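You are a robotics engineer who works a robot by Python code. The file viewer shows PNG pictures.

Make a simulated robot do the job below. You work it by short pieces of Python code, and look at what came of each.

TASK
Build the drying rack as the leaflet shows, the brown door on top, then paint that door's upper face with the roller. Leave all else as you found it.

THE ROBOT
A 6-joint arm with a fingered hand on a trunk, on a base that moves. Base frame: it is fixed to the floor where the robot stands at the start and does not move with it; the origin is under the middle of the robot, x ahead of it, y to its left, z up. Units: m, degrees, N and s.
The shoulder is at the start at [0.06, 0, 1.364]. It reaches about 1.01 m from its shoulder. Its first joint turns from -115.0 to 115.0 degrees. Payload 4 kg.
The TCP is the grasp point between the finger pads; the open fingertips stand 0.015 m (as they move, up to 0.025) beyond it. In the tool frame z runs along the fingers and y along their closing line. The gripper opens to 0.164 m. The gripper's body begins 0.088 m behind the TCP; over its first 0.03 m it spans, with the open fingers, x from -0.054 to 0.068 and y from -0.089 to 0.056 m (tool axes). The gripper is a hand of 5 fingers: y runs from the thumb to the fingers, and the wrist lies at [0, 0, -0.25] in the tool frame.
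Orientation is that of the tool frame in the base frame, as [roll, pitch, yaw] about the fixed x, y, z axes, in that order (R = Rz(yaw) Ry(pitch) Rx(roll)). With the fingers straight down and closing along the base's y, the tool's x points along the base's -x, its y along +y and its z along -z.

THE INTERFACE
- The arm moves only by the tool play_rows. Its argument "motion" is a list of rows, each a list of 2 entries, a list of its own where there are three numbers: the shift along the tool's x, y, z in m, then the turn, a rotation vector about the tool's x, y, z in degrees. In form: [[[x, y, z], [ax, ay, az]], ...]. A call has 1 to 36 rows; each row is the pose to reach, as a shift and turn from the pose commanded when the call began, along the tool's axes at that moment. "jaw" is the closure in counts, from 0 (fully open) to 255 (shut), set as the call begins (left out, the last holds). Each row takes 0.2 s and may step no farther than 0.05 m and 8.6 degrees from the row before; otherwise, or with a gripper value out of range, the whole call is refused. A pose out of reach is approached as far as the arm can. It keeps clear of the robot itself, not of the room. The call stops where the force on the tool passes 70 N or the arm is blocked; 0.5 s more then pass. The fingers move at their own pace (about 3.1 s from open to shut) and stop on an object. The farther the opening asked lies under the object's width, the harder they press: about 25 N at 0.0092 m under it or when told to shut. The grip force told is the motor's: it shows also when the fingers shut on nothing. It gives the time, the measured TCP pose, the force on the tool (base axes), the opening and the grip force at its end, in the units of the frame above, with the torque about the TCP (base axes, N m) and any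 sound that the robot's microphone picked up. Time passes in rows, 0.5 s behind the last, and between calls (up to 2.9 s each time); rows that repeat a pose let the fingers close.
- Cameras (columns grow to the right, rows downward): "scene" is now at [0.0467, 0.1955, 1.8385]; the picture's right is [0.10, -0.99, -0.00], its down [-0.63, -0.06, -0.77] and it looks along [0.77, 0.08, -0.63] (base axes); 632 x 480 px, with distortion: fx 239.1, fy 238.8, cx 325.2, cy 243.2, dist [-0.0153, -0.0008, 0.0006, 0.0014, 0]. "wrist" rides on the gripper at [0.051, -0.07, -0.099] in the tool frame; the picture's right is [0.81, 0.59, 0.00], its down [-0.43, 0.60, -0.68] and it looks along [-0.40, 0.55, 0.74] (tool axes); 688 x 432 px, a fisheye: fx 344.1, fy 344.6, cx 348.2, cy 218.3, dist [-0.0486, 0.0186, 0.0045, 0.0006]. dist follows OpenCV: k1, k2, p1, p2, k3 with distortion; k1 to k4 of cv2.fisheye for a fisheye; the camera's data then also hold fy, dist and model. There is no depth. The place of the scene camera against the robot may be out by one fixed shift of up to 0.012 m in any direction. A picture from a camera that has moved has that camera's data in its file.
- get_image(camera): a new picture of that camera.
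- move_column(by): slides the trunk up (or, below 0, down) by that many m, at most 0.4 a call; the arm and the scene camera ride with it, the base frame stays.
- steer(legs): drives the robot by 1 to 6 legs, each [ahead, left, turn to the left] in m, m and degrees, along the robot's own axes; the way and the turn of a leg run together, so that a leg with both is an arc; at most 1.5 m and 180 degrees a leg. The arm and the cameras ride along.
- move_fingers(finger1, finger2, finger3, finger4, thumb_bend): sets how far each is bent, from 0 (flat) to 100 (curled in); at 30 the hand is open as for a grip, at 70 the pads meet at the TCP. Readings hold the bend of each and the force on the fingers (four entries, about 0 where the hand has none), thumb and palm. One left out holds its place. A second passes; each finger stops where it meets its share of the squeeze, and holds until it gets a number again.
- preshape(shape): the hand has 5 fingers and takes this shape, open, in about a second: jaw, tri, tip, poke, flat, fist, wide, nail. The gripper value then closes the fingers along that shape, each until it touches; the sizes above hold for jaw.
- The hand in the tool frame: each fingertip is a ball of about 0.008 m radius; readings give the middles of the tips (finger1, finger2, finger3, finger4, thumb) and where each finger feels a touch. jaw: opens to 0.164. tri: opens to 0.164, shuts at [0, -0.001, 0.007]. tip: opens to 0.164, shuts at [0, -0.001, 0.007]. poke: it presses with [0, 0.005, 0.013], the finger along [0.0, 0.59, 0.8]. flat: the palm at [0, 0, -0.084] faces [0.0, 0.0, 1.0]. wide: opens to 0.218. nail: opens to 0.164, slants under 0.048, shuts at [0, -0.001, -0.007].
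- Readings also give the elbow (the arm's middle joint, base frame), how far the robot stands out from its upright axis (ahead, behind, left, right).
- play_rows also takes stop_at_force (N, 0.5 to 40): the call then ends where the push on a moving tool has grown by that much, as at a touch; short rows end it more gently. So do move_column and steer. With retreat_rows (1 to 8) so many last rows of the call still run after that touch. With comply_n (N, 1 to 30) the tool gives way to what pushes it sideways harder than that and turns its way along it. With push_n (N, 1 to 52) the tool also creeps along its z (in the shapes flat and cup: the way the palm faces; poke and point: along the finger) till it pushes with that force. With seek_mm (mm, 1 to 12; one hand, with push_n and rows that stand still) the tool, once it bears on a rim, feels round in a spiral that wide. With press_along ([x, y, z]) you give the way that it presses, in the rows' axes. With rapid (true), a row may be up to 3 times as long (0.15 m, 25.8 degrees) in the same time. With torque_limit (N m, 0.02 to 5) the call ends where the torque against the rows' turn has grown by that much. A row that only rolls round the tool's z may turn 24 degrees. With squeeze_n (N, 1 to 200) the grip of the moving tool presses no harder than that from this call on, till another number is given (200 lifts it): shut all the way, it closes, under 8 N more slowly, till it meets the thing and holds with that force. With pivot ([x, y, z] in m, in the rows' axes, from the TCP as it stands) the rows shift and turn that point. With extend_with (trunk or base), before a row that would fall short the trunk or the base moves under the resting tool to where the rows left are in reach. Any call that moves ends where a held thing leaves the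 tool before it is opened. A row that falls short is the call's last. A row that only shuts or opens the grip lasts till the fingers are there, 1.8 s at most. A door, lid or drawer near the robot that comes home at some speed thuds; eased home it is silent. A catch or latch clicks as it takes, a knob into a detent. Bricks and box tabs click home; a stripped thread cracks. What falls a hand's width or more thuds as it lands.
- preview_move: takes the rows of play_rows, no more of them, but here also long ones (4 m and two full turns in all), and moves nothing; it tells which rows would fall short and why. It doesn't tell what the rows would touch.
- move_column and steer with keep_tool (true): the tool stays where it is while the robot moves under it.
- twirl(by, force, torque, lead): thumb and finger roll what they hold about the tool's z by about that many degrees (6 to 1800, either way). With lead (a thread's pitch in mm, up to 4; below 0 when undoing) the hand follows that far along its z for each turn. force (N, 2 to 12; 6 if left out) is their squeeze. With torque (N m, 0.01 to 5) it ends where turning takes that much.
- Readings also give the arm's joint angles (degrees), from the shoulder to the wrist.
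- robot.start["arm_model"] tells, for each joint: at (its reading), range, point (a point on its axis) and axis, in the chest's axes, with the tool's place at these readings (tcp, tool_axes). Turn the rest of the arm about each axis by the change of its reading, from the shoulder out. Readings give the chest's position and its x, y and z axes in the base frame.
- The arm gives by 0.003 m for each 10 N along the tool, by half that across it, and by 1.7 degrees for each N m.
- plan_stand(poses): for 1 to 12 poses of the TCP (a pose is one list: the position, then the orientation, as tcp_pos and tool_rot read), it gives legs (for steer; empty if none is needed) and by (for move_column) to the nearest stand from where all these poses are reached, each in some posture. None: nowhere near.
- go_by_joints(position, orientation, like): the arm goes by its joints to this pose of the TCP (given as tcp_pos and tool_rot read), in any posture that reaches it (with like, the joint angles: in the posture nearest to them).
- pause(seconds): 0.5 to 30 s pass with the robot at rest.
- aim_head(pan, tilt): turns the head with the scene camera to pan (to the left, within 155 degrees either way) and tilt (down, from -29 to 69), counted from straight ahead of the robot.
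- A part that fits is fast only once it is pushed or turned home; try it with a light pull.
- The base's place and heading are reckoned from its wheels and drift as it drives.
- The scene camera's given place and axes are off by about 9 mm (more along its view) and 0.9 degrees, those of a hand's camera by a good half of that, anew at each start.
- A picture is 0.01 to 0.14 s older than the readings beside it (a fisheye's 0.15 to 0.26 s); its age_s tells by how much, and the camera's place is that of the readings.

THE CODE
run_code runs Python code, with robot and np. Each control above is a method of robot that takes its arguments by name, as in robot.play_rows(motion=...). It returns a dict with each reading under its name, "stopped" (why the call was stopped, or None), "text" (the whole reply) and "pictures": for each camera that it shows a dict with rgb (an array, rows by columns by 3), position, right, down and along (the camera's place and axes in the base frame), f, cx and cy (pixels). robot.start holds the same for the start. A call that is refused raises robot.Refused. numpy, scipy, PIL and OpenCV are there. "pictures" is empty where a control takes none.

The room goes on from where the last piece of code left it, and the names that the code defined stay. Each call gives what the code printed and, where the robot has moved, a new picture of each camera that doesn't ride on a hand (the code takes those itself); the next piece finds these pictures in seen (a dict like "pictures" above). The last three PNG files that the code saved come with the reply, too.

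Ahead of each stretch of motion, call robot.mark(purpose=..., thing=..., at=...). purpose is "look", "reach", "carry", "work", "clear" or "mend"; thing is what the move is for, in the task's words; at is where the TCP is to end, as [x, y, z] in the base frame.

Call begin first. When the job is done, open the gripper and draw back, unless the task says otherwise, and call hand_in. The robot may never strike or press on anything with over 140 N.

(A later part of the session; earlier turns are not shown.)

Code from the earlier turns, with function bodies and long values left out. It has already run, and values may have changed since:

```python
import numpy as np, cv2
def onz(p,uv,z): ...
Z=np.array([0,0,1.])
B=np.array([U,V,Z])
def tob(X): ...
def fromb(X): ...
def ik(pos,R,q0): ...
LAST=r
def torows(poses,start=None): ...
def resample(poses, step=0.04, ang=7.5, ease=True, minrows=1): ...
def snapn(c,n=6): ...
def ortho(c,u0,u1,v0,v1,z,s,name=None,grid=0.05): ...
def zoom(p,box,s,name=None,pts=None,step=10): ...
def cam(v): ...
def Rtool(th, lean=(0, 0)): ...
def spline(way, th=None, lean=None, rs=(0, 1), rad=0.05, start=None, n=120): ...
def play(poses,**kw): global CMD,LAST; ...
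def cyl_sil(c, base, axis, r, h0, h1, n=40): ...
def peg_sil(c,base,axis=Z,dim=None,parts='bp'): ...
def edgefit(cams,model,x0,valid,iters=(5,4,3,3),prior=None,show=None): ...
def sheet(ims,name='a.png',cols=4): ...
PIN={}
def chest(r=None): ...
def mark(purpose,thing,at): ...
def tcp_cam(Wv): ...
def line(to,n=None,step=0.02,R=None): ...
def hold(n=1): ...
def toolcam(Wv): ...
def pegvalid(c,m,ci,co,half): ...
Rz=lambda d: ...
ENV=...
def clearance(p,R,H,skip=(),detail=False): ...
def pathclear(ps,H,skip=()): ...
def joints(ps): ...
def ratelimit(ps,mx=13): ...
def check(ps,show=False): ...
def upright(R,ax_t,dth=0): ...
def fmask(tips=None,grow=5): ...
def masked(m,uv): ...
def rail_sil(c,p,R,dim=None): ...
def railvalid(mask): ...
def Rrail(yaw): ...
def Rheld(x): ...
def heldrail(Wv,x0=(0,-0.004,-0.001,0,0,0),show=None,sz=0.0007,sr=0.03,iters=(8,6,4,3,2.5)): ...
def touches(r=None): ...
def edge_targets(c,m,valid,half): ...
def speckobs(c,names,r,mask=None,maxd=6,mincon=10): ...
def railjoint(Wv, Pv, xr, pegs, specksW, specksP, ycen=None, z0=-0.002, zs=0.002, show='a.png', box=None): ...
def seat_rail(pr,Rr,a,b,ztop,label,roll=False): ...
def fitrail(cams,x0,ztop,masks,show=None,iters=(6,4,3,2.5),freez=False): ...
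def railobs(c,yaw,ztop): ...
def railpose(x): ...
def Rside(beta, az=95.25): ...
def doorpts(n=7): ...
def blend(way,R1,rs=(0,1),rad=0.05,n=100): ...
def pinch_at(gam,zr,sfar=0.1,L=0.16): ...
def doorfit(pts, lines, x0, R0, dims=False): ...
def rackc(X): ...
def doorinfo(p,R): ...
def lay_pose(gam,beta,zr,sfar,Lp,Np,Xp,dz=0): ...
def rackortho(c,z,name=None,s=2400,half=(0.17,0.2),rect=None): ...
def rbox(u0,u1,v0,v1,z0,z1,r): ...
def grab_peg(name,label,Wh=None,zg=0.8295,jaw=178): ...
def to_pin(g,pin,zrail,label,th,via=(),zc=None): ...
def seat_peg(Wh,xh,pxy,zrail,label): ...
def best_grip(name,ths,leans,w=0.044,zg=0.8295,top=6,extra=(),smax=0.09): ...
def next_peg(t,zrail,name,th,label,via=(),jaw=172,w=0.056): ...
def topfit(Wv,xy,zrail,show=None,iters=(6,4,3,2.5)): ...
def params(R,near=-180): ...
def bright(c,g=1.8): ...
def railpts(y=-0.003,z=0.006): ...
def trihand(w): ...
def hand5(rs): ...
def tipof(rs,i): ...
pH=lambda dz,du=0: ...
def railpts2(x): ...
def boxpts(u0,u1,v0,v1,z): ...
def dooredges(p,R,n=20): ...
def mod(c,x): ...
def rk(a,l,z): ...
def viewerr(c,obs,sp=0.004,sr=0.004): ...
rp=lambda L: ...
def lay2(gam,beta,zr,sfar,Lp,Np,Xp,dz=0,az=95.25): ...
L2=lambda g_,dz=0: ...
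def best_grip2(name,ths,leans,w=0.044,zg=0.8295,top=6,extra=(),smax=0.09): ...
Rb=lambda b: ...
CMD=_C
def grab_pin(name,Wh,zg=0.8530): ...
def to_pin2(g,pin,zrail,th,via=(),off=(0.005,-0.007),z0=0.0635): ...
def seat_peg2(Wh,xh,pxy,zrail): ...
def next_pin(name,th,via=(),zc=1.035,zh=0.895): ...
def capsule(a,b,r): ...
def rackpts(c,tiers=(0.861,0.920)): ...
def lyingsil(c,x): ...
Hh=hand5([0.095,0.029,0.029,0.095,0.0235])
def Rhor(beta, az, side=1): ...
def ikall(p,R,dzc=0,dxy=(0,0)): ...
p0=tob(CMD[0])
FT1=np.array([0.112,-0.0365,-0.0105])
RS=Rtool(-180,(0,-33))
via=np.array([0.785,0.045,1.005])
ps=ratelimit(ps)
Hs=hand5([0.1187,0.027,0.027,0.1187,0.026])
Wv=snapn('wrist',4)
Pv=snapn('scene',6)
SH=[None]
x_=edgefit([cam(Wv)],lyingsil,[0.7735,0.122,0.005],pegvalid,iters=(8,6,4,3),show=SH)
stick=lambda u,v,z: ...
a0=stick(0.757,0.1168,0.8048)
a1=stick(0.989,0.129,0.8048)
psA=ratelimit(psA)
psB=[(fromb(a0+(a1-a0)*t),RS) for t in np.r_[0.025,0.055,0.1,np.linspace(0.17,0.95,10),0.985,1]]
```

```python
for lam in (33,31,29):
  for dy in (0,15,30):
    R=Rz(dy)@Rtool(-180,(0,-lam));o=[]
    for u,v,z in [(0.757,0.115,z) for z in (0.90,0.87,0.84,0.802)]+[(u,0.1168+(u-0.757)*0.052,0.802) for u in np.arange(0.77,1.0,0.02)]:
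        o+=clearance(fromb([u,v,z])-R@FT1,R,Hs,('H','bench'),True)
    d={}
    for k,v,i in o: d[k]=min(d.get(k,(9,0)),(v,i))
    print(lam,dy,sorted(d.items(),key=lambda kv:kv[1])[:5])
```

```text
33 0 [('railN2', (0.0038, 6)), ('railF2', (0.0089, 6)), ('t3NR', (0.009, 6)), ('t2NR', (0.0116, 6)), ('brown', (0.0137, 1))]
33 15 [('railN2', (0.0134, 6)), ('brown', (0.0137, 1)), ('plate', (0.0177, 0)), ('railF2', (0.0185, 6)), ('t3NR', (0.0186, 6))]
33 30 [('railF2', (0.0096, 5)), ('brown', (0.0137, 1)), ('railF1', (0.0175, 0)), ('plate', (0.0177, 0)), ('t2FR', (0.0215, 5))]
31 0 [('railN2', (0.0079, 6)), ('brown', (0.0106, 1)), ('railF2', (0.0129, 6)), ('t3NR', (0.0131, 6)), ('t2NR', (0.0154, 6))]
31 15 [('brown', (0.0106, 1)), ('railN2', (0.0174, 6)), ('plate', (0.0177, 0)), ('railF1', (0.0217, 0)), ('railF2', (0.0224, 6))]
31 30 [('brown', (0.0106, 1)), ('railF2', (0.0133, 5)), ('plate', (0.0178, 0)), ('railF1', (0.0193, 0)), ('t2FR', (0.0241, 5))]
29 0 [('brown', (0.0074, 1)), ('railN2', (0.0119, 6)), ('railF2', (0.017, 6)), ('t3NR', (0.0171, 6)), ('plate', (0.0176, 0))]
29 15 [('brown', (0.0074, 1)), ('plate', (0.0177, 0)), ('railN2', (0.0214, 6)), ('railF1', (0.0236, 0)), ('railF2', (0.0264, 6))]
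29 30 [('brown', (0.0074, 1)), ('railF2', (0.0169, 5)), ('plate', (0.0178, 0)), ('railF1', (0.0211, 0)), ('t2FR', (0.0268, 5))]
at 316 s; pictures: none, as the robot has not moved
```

```python
RS=Rz(15)@Rtool(-180,(0,-32))
a0=stick(0.757,0.1168,0.8048);a1=stick(0.989,0.129,0.8048)
psA=resample(blend([stick(0.757,0.112,0.90),stick(0.757,0.1168,0.83),a0],RS,rs=(0,0.55),rad=0.03),step=0.03)
psA=ratelimit(psA);assert check(psA)<1;assert pathclear(psA,Hs)>0.005
mark('mend','spacer',a1)
play(psA);assert np.linalg.norm(LAST['force'])<3
psB=[(fromb(a0+(a1-a0)*t),RS) for t in np.r_[0.025,0.055,0.09,0.14,np.linspace(0.21,0.93,10),0.975,1]]
play(psB[:5],stop_at_force=6)
Pv=snapn('scene',4);Wv=snapn('wrist',2)
zoom(Wv,(0,0,688,432),1.5,'a.png',step=40);zoom(Pv,(315,215,415,315),8,'b.png')
```

```text
rows 9 ik err 0.0 q min [  1.  17.   0. 119. -74.  32.   4.] max [  9.  41.   0. 122. -18.  42.  53.] max step 12.0
clearance 8 [('H', 0.0066, 0), ('bench', 0.01, 0), ('railN2', 0.0149, 6), ('brown', 0.0149, 1)]
t 318.3 stopped None tcp [0.8197 0.0296 0.8566] th,lean [-165.1    8.3  -30.9] F [-0.2 -0.7  0.1] T [ 0.    0.   -0.01] w 0.0381 gf 0.0 ff [0.0, 0.0, 0.0, 0.1, 0.0, 0.0] q [0.7, 40.7, 0.0, 119.9, -74.5, 31.9, 53.3]
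  meas-cmd mm [1.4 0.4 1.4] deg [ 0.   -0.   -0.06]
t 320.6 stopped None tcp [0.8676 0.0314 0.8544] th,lean [-165.1    8.3  -30.9] F [-0.2 -0.2  0.2] T [ 0.01 -0.01  0.  ] w 0.0381 gf 0.1 ff [0.1, 0.0, 0.1, 0.0, 0.0, 0.0] q [0.4, 44.5, 0.0, 110.9, -66.6, 33.7, 44.1]
  meas-cmd mm [ 0.6 -0.3 -0.8] deg [-0.   -0.   -0.06]
at 321 s; pictures: scene, a.png, b.png
```

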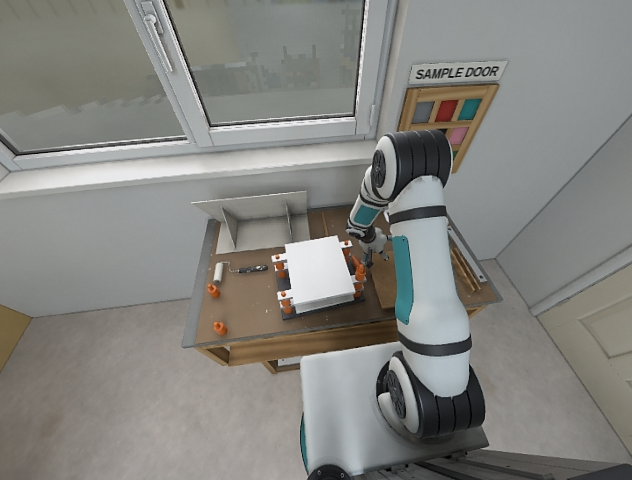

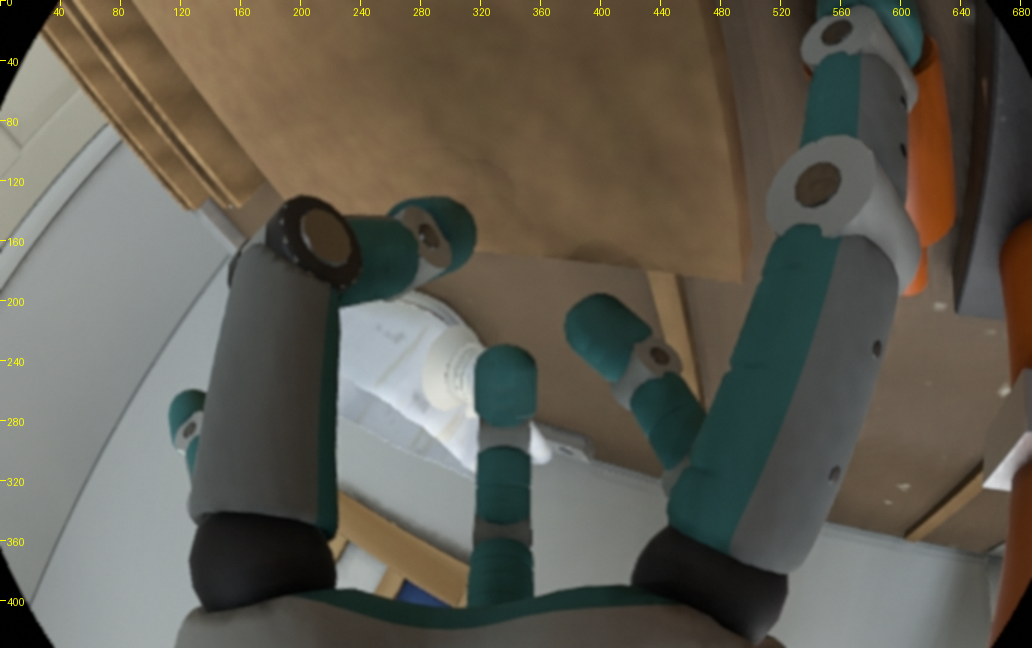

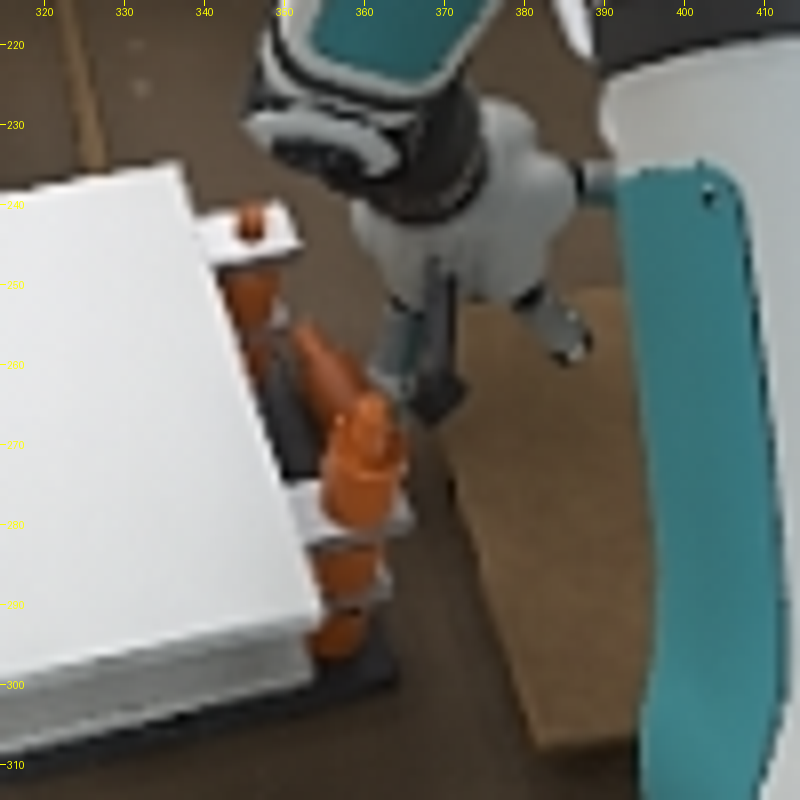

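```python
cw,cp=cam(Wv),cam(Pv)
SH=[None];x_=edgefit([cp],lyingsil,[0.812,0.124,0.025],pegvalid,iters=(3,3,2,2),show=SH);print(x_,np.degrees(x_[0][2]*10))
print('tip',tob(onz(cw,[(606,195)],0.804)),'shoulder left',tob(onz(cw,[(634,150),(622,27)],0.804)),'stick',tob(tcp_cam(Wv)[0]+tcp_cam(Wv)[1]@np.array(LAST['fingertips'][0])))
print('plate corner',tob(onz(cw,[(636,207)],0.789)))
zoom(Wv,(480,0,688,230),4,'a.png',step=20,pts=lyingsil(cw,x_[0])[0])
```

```text
(array([0.8168, 0.1224, 0.0144]), np.int64(36), np.float64(0.23343224928728964)) 8.238044247872782
tip [[0.892  0.1375 0.804 ]] shoulder left [[0.8636 0.1446 0.804 ]
 [0.8149 0.1334 0.804 ]] stick [0.8067 0.1193 0.8032]
plate corner [[0.9138 0.1602 0.789 ]]
at 321 s; pictures: a.png
```

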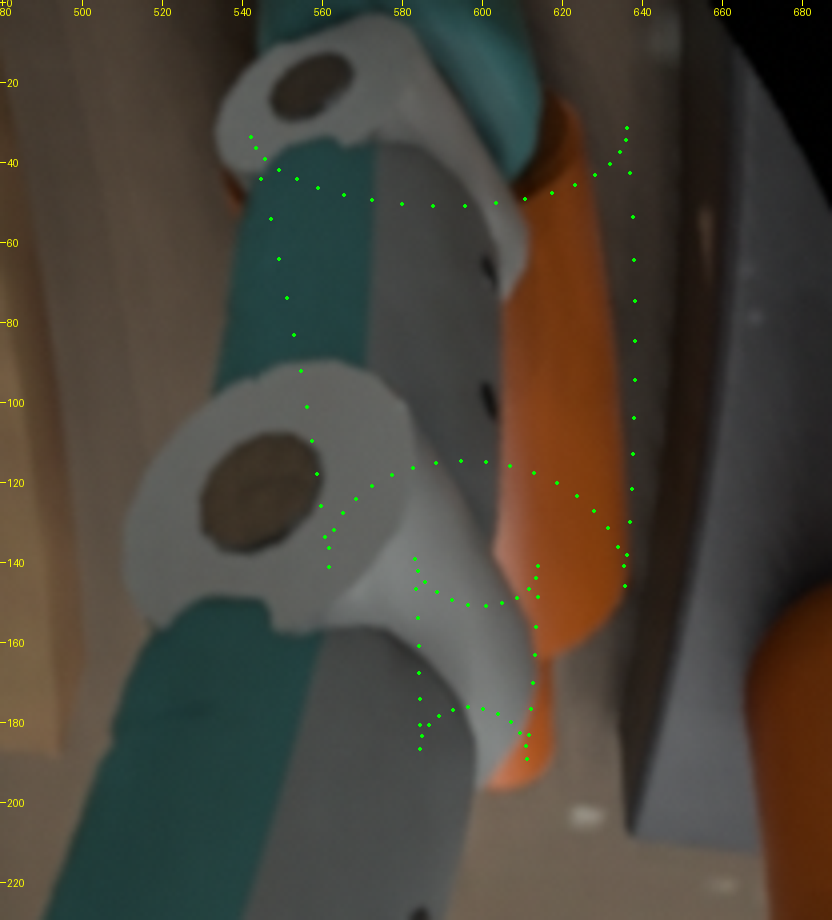

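```python
way=[(0.815,0.1215),(0.83,0.126),(0.845,0.130),(0.86,0.133),(0.875,0.1355),(0.888,0.1372),(0.895,0.138)]
ps=[(fromb(stick(u,v,0.8055)),RS) for u,v in way];assert check(ps)<1;pathclear([(p-[0,0,0.003],R) for p,R in ps],Hs,('H','bench'))
play(ps,stop_at_force=5)
def lookH(x0):
    Pv=snapn('scene',6);Wv=snapn('wrist',2);cw,cp=cam(Wv),cam(Pv)
    x_=edgefit([cp],lyingsil,x0,pegvalid,iters=(4,3,2,2));print(x_,np.degrees(x_[0][2]*10))
    print('stick',tob(tcp_cam(Wv)[0]+tcp_cam(Wv)[1]@np.array(LAST['fingertips'][0])))
    sheet([zoom(Wv,(480,0,688,230),3,None,step=20,pts=lyingsil(cw,x_[0])[0]),zoom(Pv,(320,205,390,280),9,None)],'a.png',cols=2);return x_[0],Wv,Pv
xH,Wv,Pv=lookH([0.904,0.137,0.015])
```

```text
rows 7 ik err 0.0 q min [ -2.  45.   0.  92. -66.  34.  30.] max [  0.  53.   0. 111. -53.  40.  44.] max step 3.0
clearance 6 [('railF2', 0.0065, 6), ('plate', 0.0087, 0), ('t2FR', 0.0156, 6), ('railF1', 0.0167, 0)]
t 324.7 stopped None tcp [0.9571 0.0499 0.8554] th,lean [-165.1    8.3  -30.9] F [-1.  -0.4  1.1] T [ 0.03 -0.02 -0.01] w 0.0381 gf 0.1 ff [0.1, 0.0, 0.0, 0.0, 0.0, 0.1] q [-1.7, 52.7, 0.0, 92.3, -53.4, 39.9, 29.9]
  meas-cmd mm [ 0.8 -0.4 -0.5] deg [-0.   -0.   -0.06]
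(array([0.9225, 0.1119, 0.0631]), np.int64(9), np.float64(0.15244057901223068)) 36.152946517663025
stick [0.8963 0.1393 0.8048]
at 325 s; pictures: scene, a.png
```

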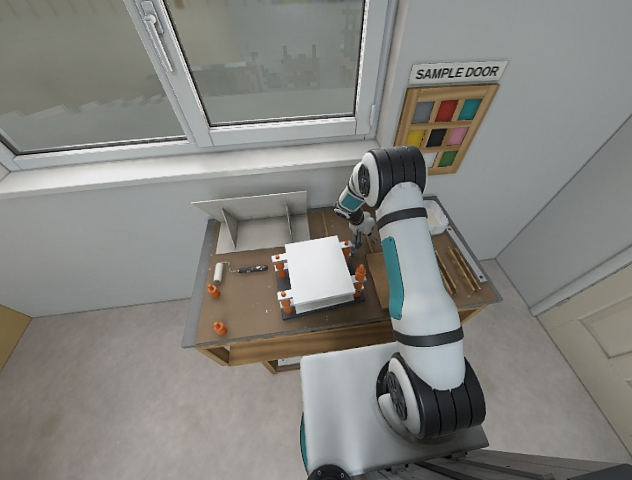

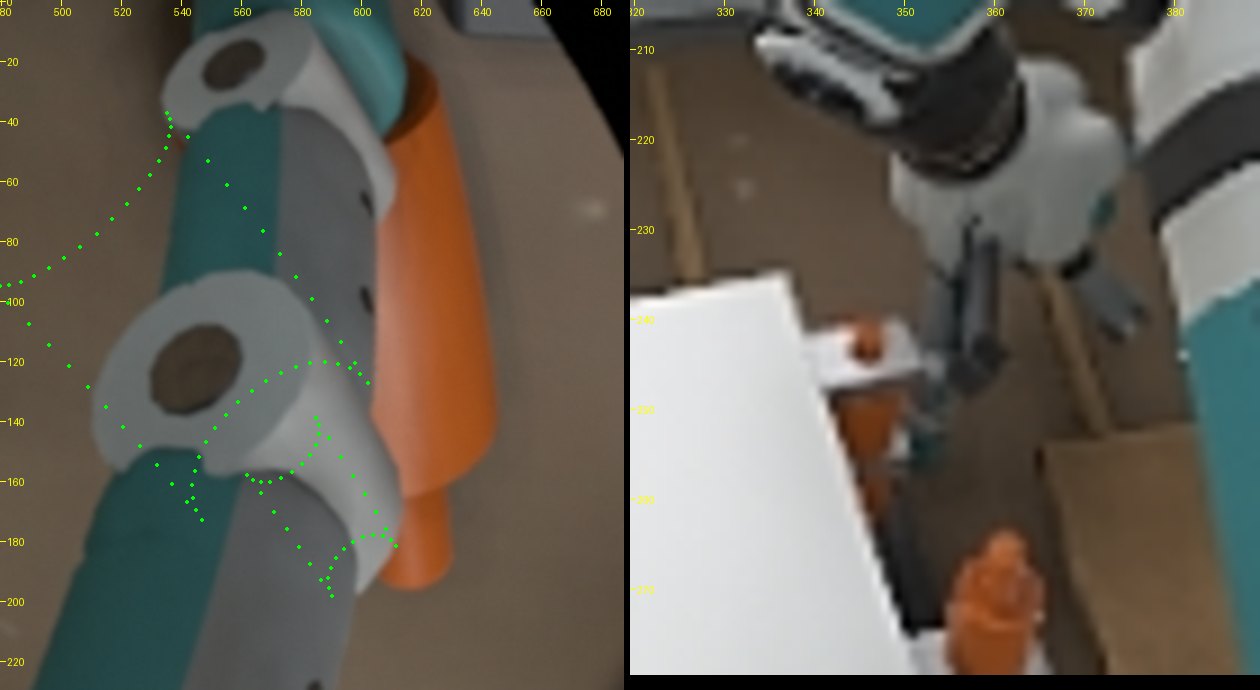

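```python
mk=fmask(grow=3);cw=cam(Wv)
lv=lambda mk:(lambda c,m,ci,co,h:pegvalid(c,m,ci,co,h)&~masked(mk,m[0]))
x_=edgefit([cw],lyingsil,[0.906,0.140,0.03],pegvalid,iters=(8,6,4,3));print(x_,np.degrees(x_[0][2]*10))
way=[(0.905,0.140),(0.92,0.1425),(0.935,0.1445),(0.95,0.146),(0.965,0.147),(0.978,0.148),(0.985,0.1485)]
ps=[(fromb(stick(u,v,0.8055)),RS) for u,v in way];assert check(ps)<1;assert pathclear([(p-[0,0,0.003],R) for p,R in ps],Hs,('H','bench'))>0.003
play(ps,stop_at_force=5)
Wv=snapn('wrist',2);cw=cam(Wv)
zoom(Wv,(440,0,688,260),3.5,'a.png',step=20)
```

```text
(array([0.9077, 0.139 , 0.0316]), np.int64(21), np.float64(0.10295308091378333)) 18.12461988767153
rows 7 ik err 0.0 q min [ -2.  53.   0.  68. -53.  40.  17.] max [ -2.  64.   0.  92. -43.  49.  30.] max step 4.0
clearance 1 [('railF2', 0.0043, 6), ('plate', 0.0126, 0), ('t2FR', 0.0142, 6), ('railF1', 0.0362, 0)]
t 328.8 stopped None tcp [1.0473 0.0614 0.8567] th,lean [-165.1    8.3  -30.9] F [ 0.3 -0.4 -0.2] T [ 0.04 -0.01  0.04] w 0.0381 gf 0.1 ff [0.0, 0.0, 0.0, 0.0, 0.1, 0.0] q [-2.4, 63.9, 0.0, 68.7, -43.6, 48.4, 17.1]
  meas-cmd mm [1.  0.5 0.8] deg [-0.   -0.   -0.06]
at 329 s; pictures: scene, a.png
```

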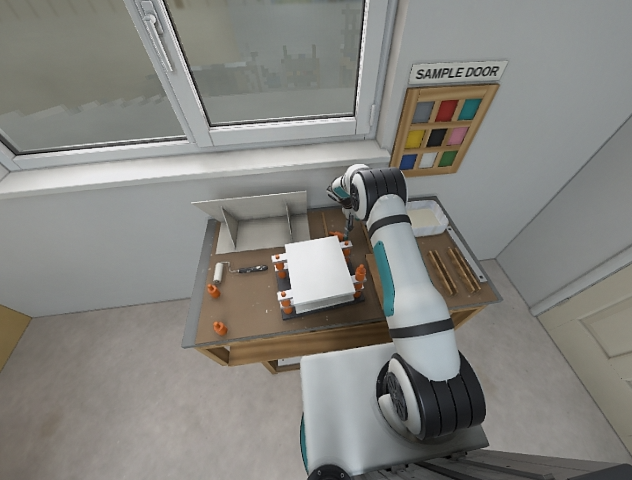

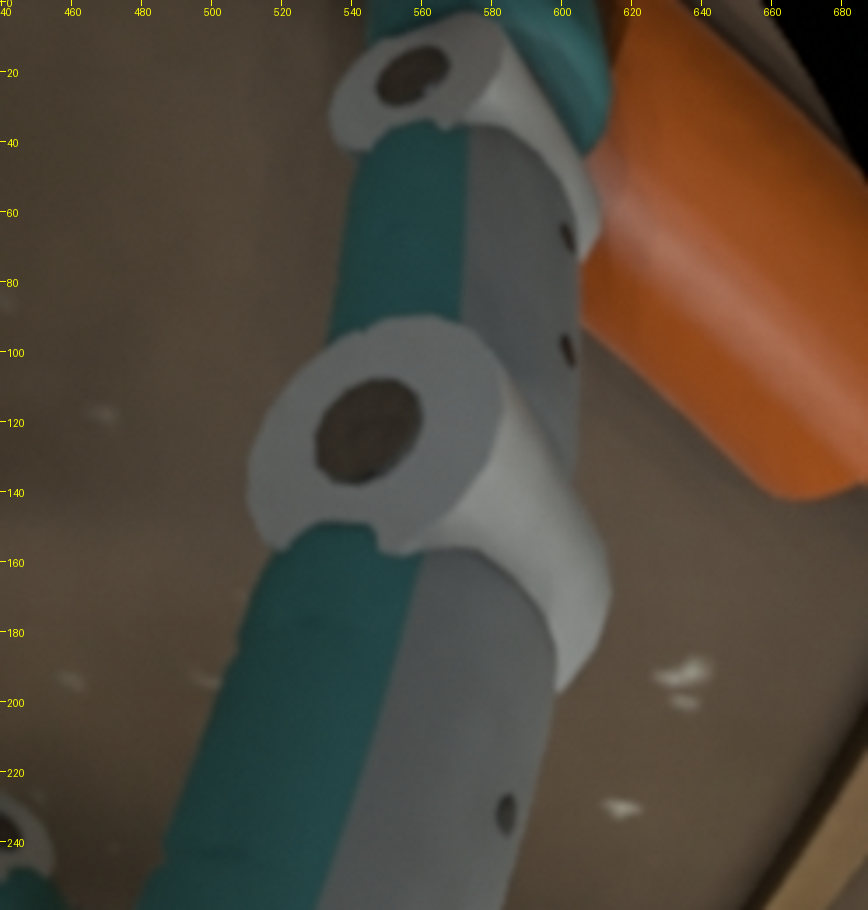

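```python
Pv=snapn('scene',8);cp=cam(Pv)
x_=edgefit([cw,cp],lyingsil,[0.991,0.157,0.115],pegvalid,iters=(8,6,4,3));print(x_,np.degrees(x_[0][2]*10))
sheet([zoom(Wv,(480,0,688,230),3,None,step=20,pts=lyingsil(cw,x_[0])[0]),zoom(Pv,(305,200,375,270),9,None,pts=lyingsil(cp,x_[0])[0][::3])],'a.png',cols=2)
ortho(cp,0.88,1.2,0.0,0.36,0.8015,2500,'b.png',grid=0.02)
```

```text
(array([0.9894, 0.158 , 0.1086]), np.int64(27), np.float64(0.5405592277919132)) 62.20502955091401
at 329 s; pictures: a.png, b.png
```

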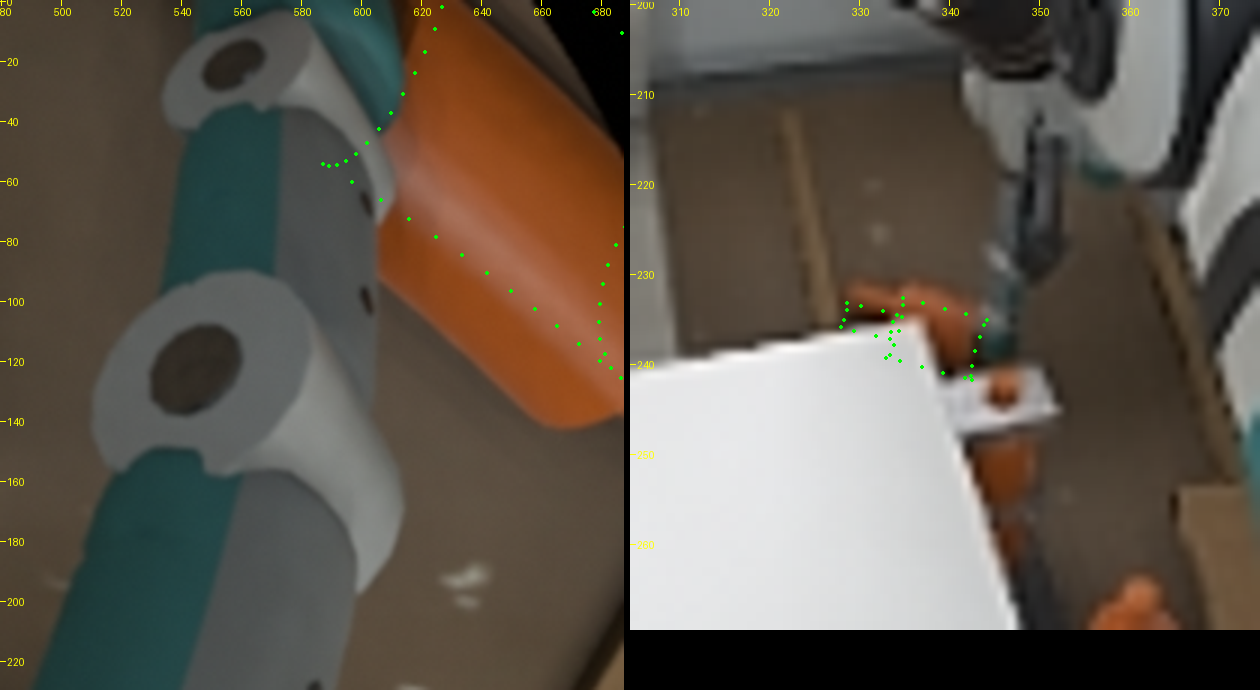

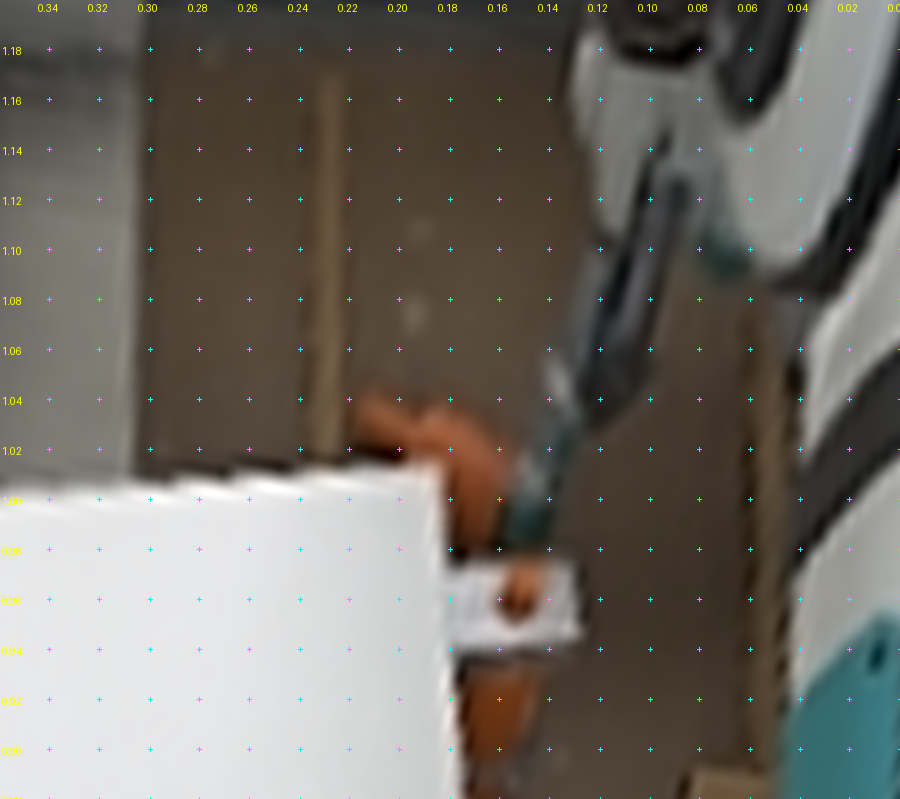

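```python
x_=edgefit([cw,cp],lyingsil,[0.994,0.156,0.0925],pegvalid,iters=(5,4,3,3));print(x_,np.degrees(x_[0][2]*10))
hd=53.0;hv_=np.array([np.cos(np.radians(hd)),np.sin(np.radians(hd))]);bH=np.array([0.994,0.156])
ENV['H']=capsule(np.r_[bH+0.012*hv_,0.8015],np.r_[bH+0.06*hv_,0.8015],0.017)
cH=bH+0.025*hv_;RG=Rtool(hd+90-360,-8.5*hv_);Hg=hand5([0.1187,0.034,0.034,0.1187,0.034])
print(clearance(fromb(np.r_[cH,0.8075]),RG,Hg,('H',),True))
p0=tob(CMD[0]);hov=np.r_[cH+0.008*hv_,0.872]
ps=resample(blend([p0+[-0.002,-0.006,0.035],hov+[0.01,-0.04,0.03],hov],RG,rs=(0.15,0.92),rad=0.025),step=0.025)
ps=ratelimit(ps);assert check(ps)<1;cl=pathclear(ps[1:],Hg);print(cl)
if cl>0.002:
    mark('mend','spacer',np.r_[cH,0.81]);play(ps,jaw=176)
    Wv=snapn('wrist',4);cw=cam(Wv);W34=Wv
    x_=edgefit([cw],lyingsil,np.r_[bH,np.radians(hd)/10],pegvalid,iters=(12,8,6,4,3));print(x_,np.degrees(x_[0][2]*10),tob(tcp_cam(Wv)[0]))
    zoom(Wv,(0,0,688,432),1.5,'a.png',step=40,pts=lyingsil(cw,x_[0])[0])
```

```text
(array([0.9947, 0.1537, 0.096 ]), np.int64(38), np.float64(0.12935344510777674)) 55.01282696651595
[('bench', 0.0038, 1), ('leafbase', 0.0106, 0), ('brown', 0.0353, 3), ('leaf', 0.0367, 8)]
rows 11 ik err 0.0 q min [ -4.  60.   0.  62. -43.  49.  16.] max [-2. 64.  0. 70. -7. 63. 45.] max step 5.0
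clearance 0 [('H', 0.0172, 0), ('bench', 0.0461, 0), ('railF2', 0.0569, 6), ('door2', 0.0574, 6)]
0.017245352569432562
t 331.5 stopped None tcp [1.0143 0.1824 0.8711] th,lean [-216.8   -5.2   -6.8] F [ 0.1 -0.5 -0.6] T [ 0.04 -0.02 -0.02] w 0.0508 gf 0.1 ff [0.0, 0.1, 0.1, 0.0, 0.0, 0.1] q [-4.3, 62.5, 0.0, 62.9, -7.3, 60.4, 44.6]
  meas-cmd mm [ 0.5  0.1 -0.9] deg [-0.02  0.14  0.23]
(array([0.9931, 0.155 , 0.0958]), np.int64(63), np.float64(0.2241777060723926)) 54.88106023197014 [1.0141 0.1823 0.871 ]
at 331 s; pictures: scene, a.png
```

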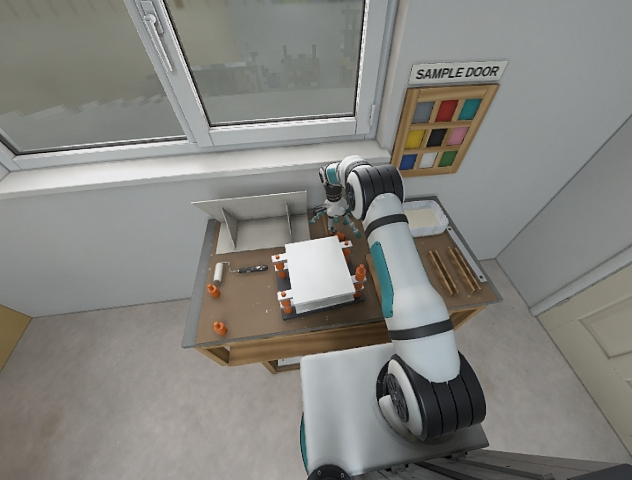

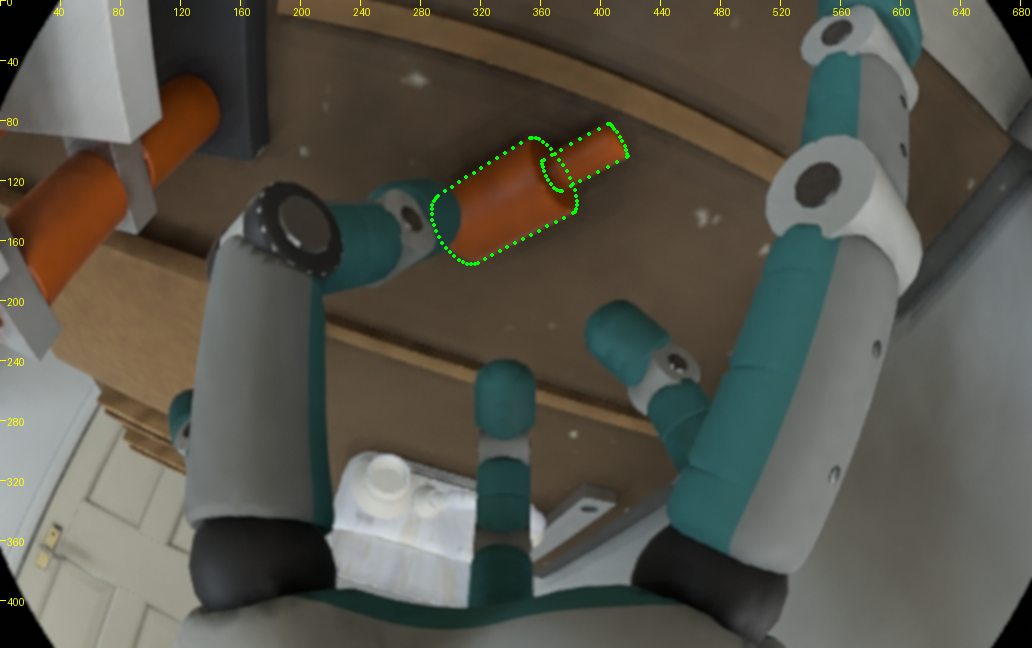

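```python
bH=x_[0][:2];hd=54.9;hv_=np.array([np.cos(np.radians(hd)),np.sin(np.radians(hd))])
RG=Rtool(hd+90-360,-10*hv_)
g=np.r_[bH+0.027*hv_,0.8037]-tob(RG@[0,-0.0025,0.0055])+(tob(CMD[0]-tcp_cam(Wv)[0]))*[1,1,0.5];print(g)
ps=line(g,step=0.018,R=RG);assert check(ps)<1
play(ps);assert np.linalg.norm(LAST['force'])<4
play(hold(1),jaw=255);print(LAST['fingertips'])
Wv=snapn('wrist',3);tc=toolcam(Wv)
def crosspeg(Wv,x0,show=None):
    mk=fmask(grow=5);x0=np.array(x0,float)
    ax=lambda x:np.array([1,x[3],x[4]])/np.linalg.norm([1,x[3],x[4]])
    x,n_,rms=edgefit([toolcam(Wv)],lambda c,x:peg_sil(c,np.array(x[:3]),ax(x)),x0,lambda c,m,ci,co,h:pegvalid(c,m,ci,co,h)&~masked(mk,m[0]),iters=(8,6,4,3),prior=lambda x:np.r_[(x[1]+0.027*x[3]+0.0027)/0.0007,(x[3])/0.03,(x[4]-x0[4])/0.06],show=show)
    print('cross peg base',x[:3]*1000,'deg',np.degrees(np.arctan(x[3:])),n_,round(rms,2));return x,ax(x)
xc,ac=crosspeg(Wv,[-0.0266,-0.0025,0.0102,0,-0.176])
zoom(Wv,(180,60,520,340),3,'a.png',step=20,pts=peg_sil(tc,xc[:3],ac)[0])
```

```text
[1.011  0.1764 0.8096]
rows 5 ik err 0.0 q min [-4. 63.  0. 59. -9. 58. 44.] max [-4. 70.  0. 63. -7. 60. 45.] max step 2.0
t 333.1 stopped None tcp [1.0131 0.1766 0.8093] th,lean [-215.1   -5.7   -8.2] F [-0.1 -0.1  1.2] T [-0.01  0.03 -0.02] w 0.0508 gf 0.1 ff [0.0, 0.1, 0.0, 0.1, 0.0, 0.0] q [-4.2, 69.6, 0.0, 59.4, -9.1, 57.4, 44.2]
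  meas-cmd mm [ 2.1  0.2 -0.3] deg [0.   0.   0.04]
t 335.2 stopped None tcp [1.0114 0.1778 0.8106] th,lean [-215.1   -5.5   -7.6] F [-0.5  1.3  1.7] T [ 0.24 -0.08 -0.02] w 0.0318 gf 25.0 ff [2.2, 11.6, 13.0, 0.0, 23.4, 0.0] q [-4.2, 69.3, 0.0, 59.9, -8.7, 57.0, 44.0]
  > mean force: [0.27, 0.25, 0.39]
  > touch: [[0.1027, -0.0334, 0.0046], [0.0104, 0.0114, 0.0039], [-0.0098, 0.0134, 0.0049], -, [-0.0001, -0.019, 0.0044]]
  meas-cmd mm [0.4 1.4 1. ] deg [ 0.55 -0.26  0.03]
[[0.1017, -0.0327, -0.0026], [0.0106, 0.0172, 0.0056], [-0.0111, 0.0184, 0.0053], [-0.097, -0.0322, 0.0011], [-0.0008, -0.0228, 0.0061]]
cross peg base [-25.5848  -0.3635  10.8025] deg [ -4.0714 -14.9897] 36 0.24
at 335 s; pictures: scene, a.png
```

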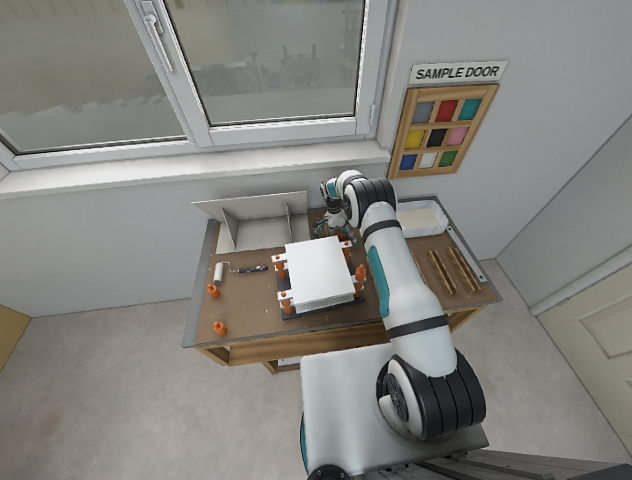

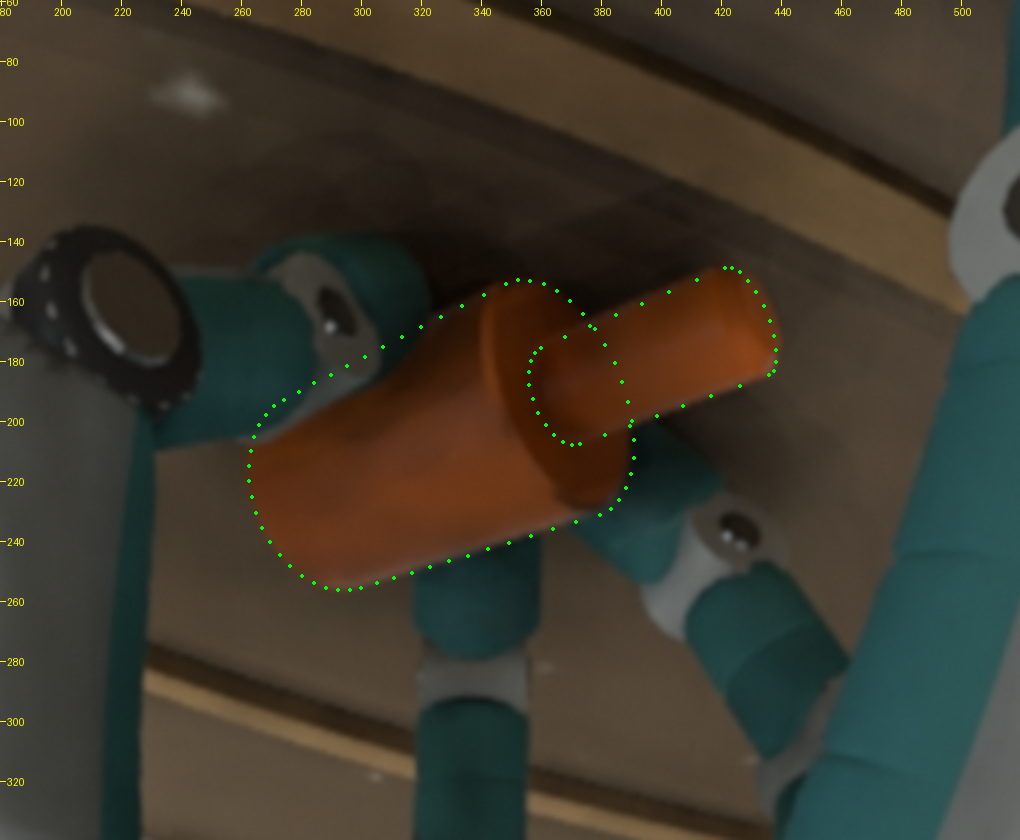

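```python
ENV.pop('H',None)
pegpts=lambda xc,ac:np.array([np.r_[xc[:3]+ac*s,0.0157,9] for s in (0.012,0.033)]+[np.r_[xc[:3]+ac*0.067,0.0065,9]])
for r4 in (0.093,0.105):
  Hh=hand5([0.095,0.021,0.021,r4,0.0228])
  for az in (45,52,60,68):
    R=upright(Rhor(15,az,-1),ac);o=[]
    d={}
    for z in (0.922,0.935,0.95,0.97,0.99):
        p=fromb(np.r_[PIN['pFR'],z])-R@xc[:3]
        for k,v,i in clearance(p,R,Hh,(),True): d[k]=min(d.get(k,(9,0)),(v,i))
    p=fromb(np.r_[PIN['pFR'],0.925])-R@xc[:3]
    print(r4,az,[q for q in ikall(p,R) if q[3]>0],sorted(d.items(),key=lambda kv:kv[1])[:4])
```

```text
0.093 45 [[25, 46, 125, 106, 73, -77]] [('t2FR', (0.003, 2)), ('railF2', (0.0048, 2)), ('door1', (0.0092, 3)), ('door2', (0.0092, 3))]
0.093 52 [[26, 48, 120, 97, 73, -73]] [('t2FR', (0.003, 2)), ('railF2', (0.0046, 2)), ('door2', (0.0109, 4)), ('door1', (0.0138, 3))]
0.093 60 [[27, 49, 114, 88, 75, -69]] [('t2FR', (0.003, 2)), ('railF2', (0.0043, 2)), ('door2', (0.0124, 4)), ('railF1', (0.0163, 3))]
0.093 68 [[26, 52, 108, 79, 78, -65]] [('t2FR', (0.003, 2)), ('railF2', (0.0041, 2)), ('door2', (0.0141, 4)), ('railF1', (0.0161, 3))]
0.105 45 [[25, 46, 125, 106, 73, -77]] [('t2FR', (0.003, 2)), ('railF2', (0.0048, 2)), ('door2', (0.0099, 4)), ('door1', (0.0124, 3))]
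0.105 52 [[26, 48, 120, 97, 73, -73]] [('t2FR', (0.003, 2)), ('railF2', (0.0046, 2)), ('door2', (0.0109, 4)), ('door1', (0.0183, 3))]
0.105 60 [[27, 49, 114, 88, 75, -69]] [('t2FR', (0.003, 2)), ('railF2', (0.0043, 2)), ('door2', (0.0124, 4)), ('door1', (0.0251, 3))]
0.105 68 [[26, 52, 108, 79, 78, -65]] [('t2FR', (0.003, 2)), ('railF2', (0.0041, 2)), ('door2', (0.0141, 4)), ('railF1', (0.0243, 3))]
at 335 s; pictures: none, as the robot has not moved
```

```python
RP=upright(Rhor(15,56,-1),ac);HP=np.r_[hand5([0.095,0.021,0.021,0.095,0.0228]),pegpts(xc,ac)]
pH=tob(fromb(np.r_[PIN['pFR']+[0.003,-0.004],0.957])-RP@xc[:3]);print(pH)
p0=tob(CMD[0])
ps=resample(blend([p0+[0,-0.005,0.10],[0.93,0.07,1.02],pH+[-0.02,-0.06,0.03],pH+[0,0,0.012],pH],RP,rs=(0.2,0.8),rad=0.05),step=0.035)
ps=ratelimit(ps);check(ps,True)
for p,R in ps: print(tob(p).round(3),clearance(p,R,HP,(),True)[:2])
print(robot.preview_move(motion=torows(ps))['text'][:200])
```

```text
[0.8687 0.1716 0.9844]
rows 18 ik err 0.0 q min [ -4.  38.   0.  59.  -9.  44. -68.] max [ 34.  70.   0. 119.  91.  77.  44.] max step 12.0
[[ -4.  70.   0.  59.  -9.  58.  44.]
 [ -4.  68.   0.  60.  -9.  59.  44.]
 [ -4.  64.   0.  62.  -9.  60.  44.]
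 [ -3.  59.   0.  65.  -8.  61.  42.]
 [ -0.  53.   0.  74.  -2.  55.  36.]
 [  3.  47.   0.  81.   7.  50.  28.]
 [  7.  44.   0.  86.  16.  46.  17.]
 [ 11.  41.   0.  91.  27.  44.   6.]
 [ 14.  39.   0.  95.  38.  45.  -6.]
 [ 18.  38.   0.  97.  48.  47. -17.]
 [ 22.  38.   0.  99.  57.  51. -27.]
 [ 26.  38.   0. 101.  64.  56. -35.]
 [ 29.  38.   0. 104.  70.  62. -42.]
 [ 31.  39.   0. 107.  75.  67. -49.]
 [ 33.  40.   0. 111.  79.  73. -56.]
 [ 34.  41.   0. 116.  83.  77. -62.]
 [ 30.  41.   0. 119.  87.  75. -65.]
 [ 27.  42.   0. 119.  90.  74. -67.]
 [ 27.  44.   0. 119.  91.  74. -68.]]
[1.011 0.176 0.828] [('bench', 0.0138, 0), ('leaf', 0.0331, 8)]
[1.011 0.174 0.862] [('leaf', 0.0468, 8), ('bench', 0.0473, 0)]
[1.008 0.168 0.894] [('door2', 0.0466, 4), ('leaf', 0.0577, 6)]
[1.    0.158 0.92 ] [('door2', 0.0465, 4), ('railF2', 0.0638, 3)]
[0.991 0.147 0.936] [('door2', 0.0551, 4), ('railF2', 0.0686, 3)]
[0.983 0.136 0.948] [('door2', 0.0664, 4), ('railF2', 0.0714, 4)]
[0.974 0.125 0.96 ] [('railF2', 0.0732, 4), ('t2FR', 0.0757, 4)]
[0.966 0.115 0.971] [('railF2', 0.0771, 4), ('t2FR', 0.0814, 4)]
[0.959 0.106 0.981] [('railF2', 0.0825, 4), ('t2FR', 0.0885, 4)]
[0.95  0.096 0.992] [('railF2', 0.0894, 4), ('t2FR', 0.0955, 4)]
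[0.94  0.088 1.002] [('railF2', 0.0921, 3), ('t2FR', 0.1, 3)]
[0.926 0.083 1.011] [('railF2', 0.089, 3), ('t2FR', 0.0974, 3)]
[0.907 0.084 1.017] [('railF2', 0.0782, 3), ('t2FR', 0.0883, 3)]
[0.885 0.093 1.017] [('railF2', 0.061, 3), ('t2FR', 0.073, 3)]
[0.862 0.114 1.013] [('railF2', 0.0435, 3), ('t2FR', 0.0558, 3)]
[0.86  0.145 1.004] [('railF2', 0.0266, 3), ('t2FR', 0.0332, 3)]
[0.867 0.167 0.994] [('t2FR', 0.0158, 3), ('railF2', 0.0168, 3)]
[0.869 0.172 0.984] [('t2FR', 0.0134, 3), ('railF2', 0.0161, 3)]
every row is in reach
fingertips at the last pose, as now bent (base frame): [[0.875, -0.126, 1.086], [0.887, -0.171, 0.993], [0.881, -0.175, 0.972], [0.829, -0.144, 0.893], [0.861, -0.139, 0.985]]
at 335 s; pictures: scene
```

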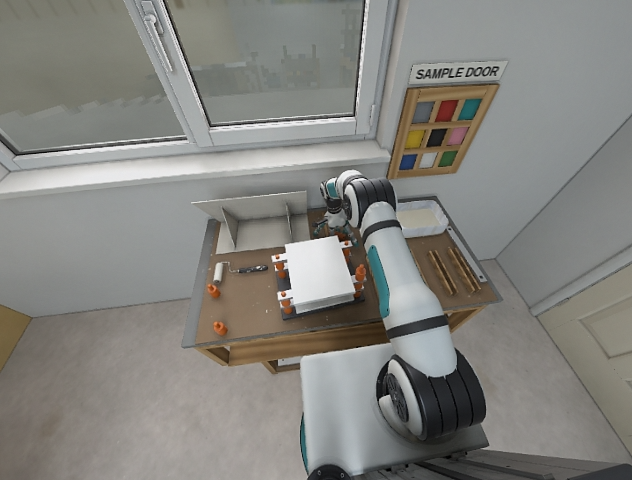

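```python
mark('carry','spacer',pH-[0,0,0.033])
play(ps)
Wv=snapn('wrist',4);Pv=snapn('scene',8);tc=toolcam(Wv);cw=cam(Wv);print(LAST['fingertips'])
xc,ac=crosspeg(Wv,xc)
pf=topfit(Wv,PIN['pFR'],0.922);print(pf)
pc,Rc_=tcp_cam(Wv);print('base',tob(pc+Rc_@xc[:3]),'axis',tob(Rc_@ac))
zoom(Wv,(180,120,480,390),3.4,'a.png',step=20,pts=np.r_[peg_sil(tc,xc[:3],ac)[0],cyl_sil(cw,fromb(np.r_[PIN['pFR'],0.922]),Z,0.0064,0,0.0135)[0]]);zoom(Pv,(320,205,400,285),10,'b.png')
```

```text
t 339.4 stopped None tcp [0.8669 0.1712 0.9844] th,lean [-217.1   41.1   62.9] F [ 0.4 -0.4 -1.1] T [ 0.02 -0.03 -0.02] w 0.0318 gf 25.1 ff [0.0, 12.6, 14.2, 0.0, 26.7, 0.1] q [26.9, 43.6, 0.0, 118.9, 90.8, 74.2, -67.9]
  > touch: [-, [0.0104, 0.0113, 0.0041], [-0.0109, 0.0117, 0.0049], -, [-0.0001, -0.0194, 0.0056]]
  meas-cmd mm [-1.8 -0.3 -0. ] deg [ 0.02 -0.1  -0.17]
[[0.0891, -0.0276, 0.0044], [0.0109, 0.0153, 0.0051], [-0.0121, 0.0171, 0.0053], [-0.0893, -0.0294, 0.0054], [0.0004, -0.0234, 0.0053]]
cross peg base [-26.5     -1.2233  11.8143] deg [ -3.1614 -14.668 ] 35 0.19
(array([0.8645, 0.1816]), np.int64(24), np.float64(0.4595499463350639))
base [0.8682 0.1767 0.9556] axis [ 0.0159 -0.0052  0.9998]
at 339 s; pictures: scene, a.png, b.png
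```

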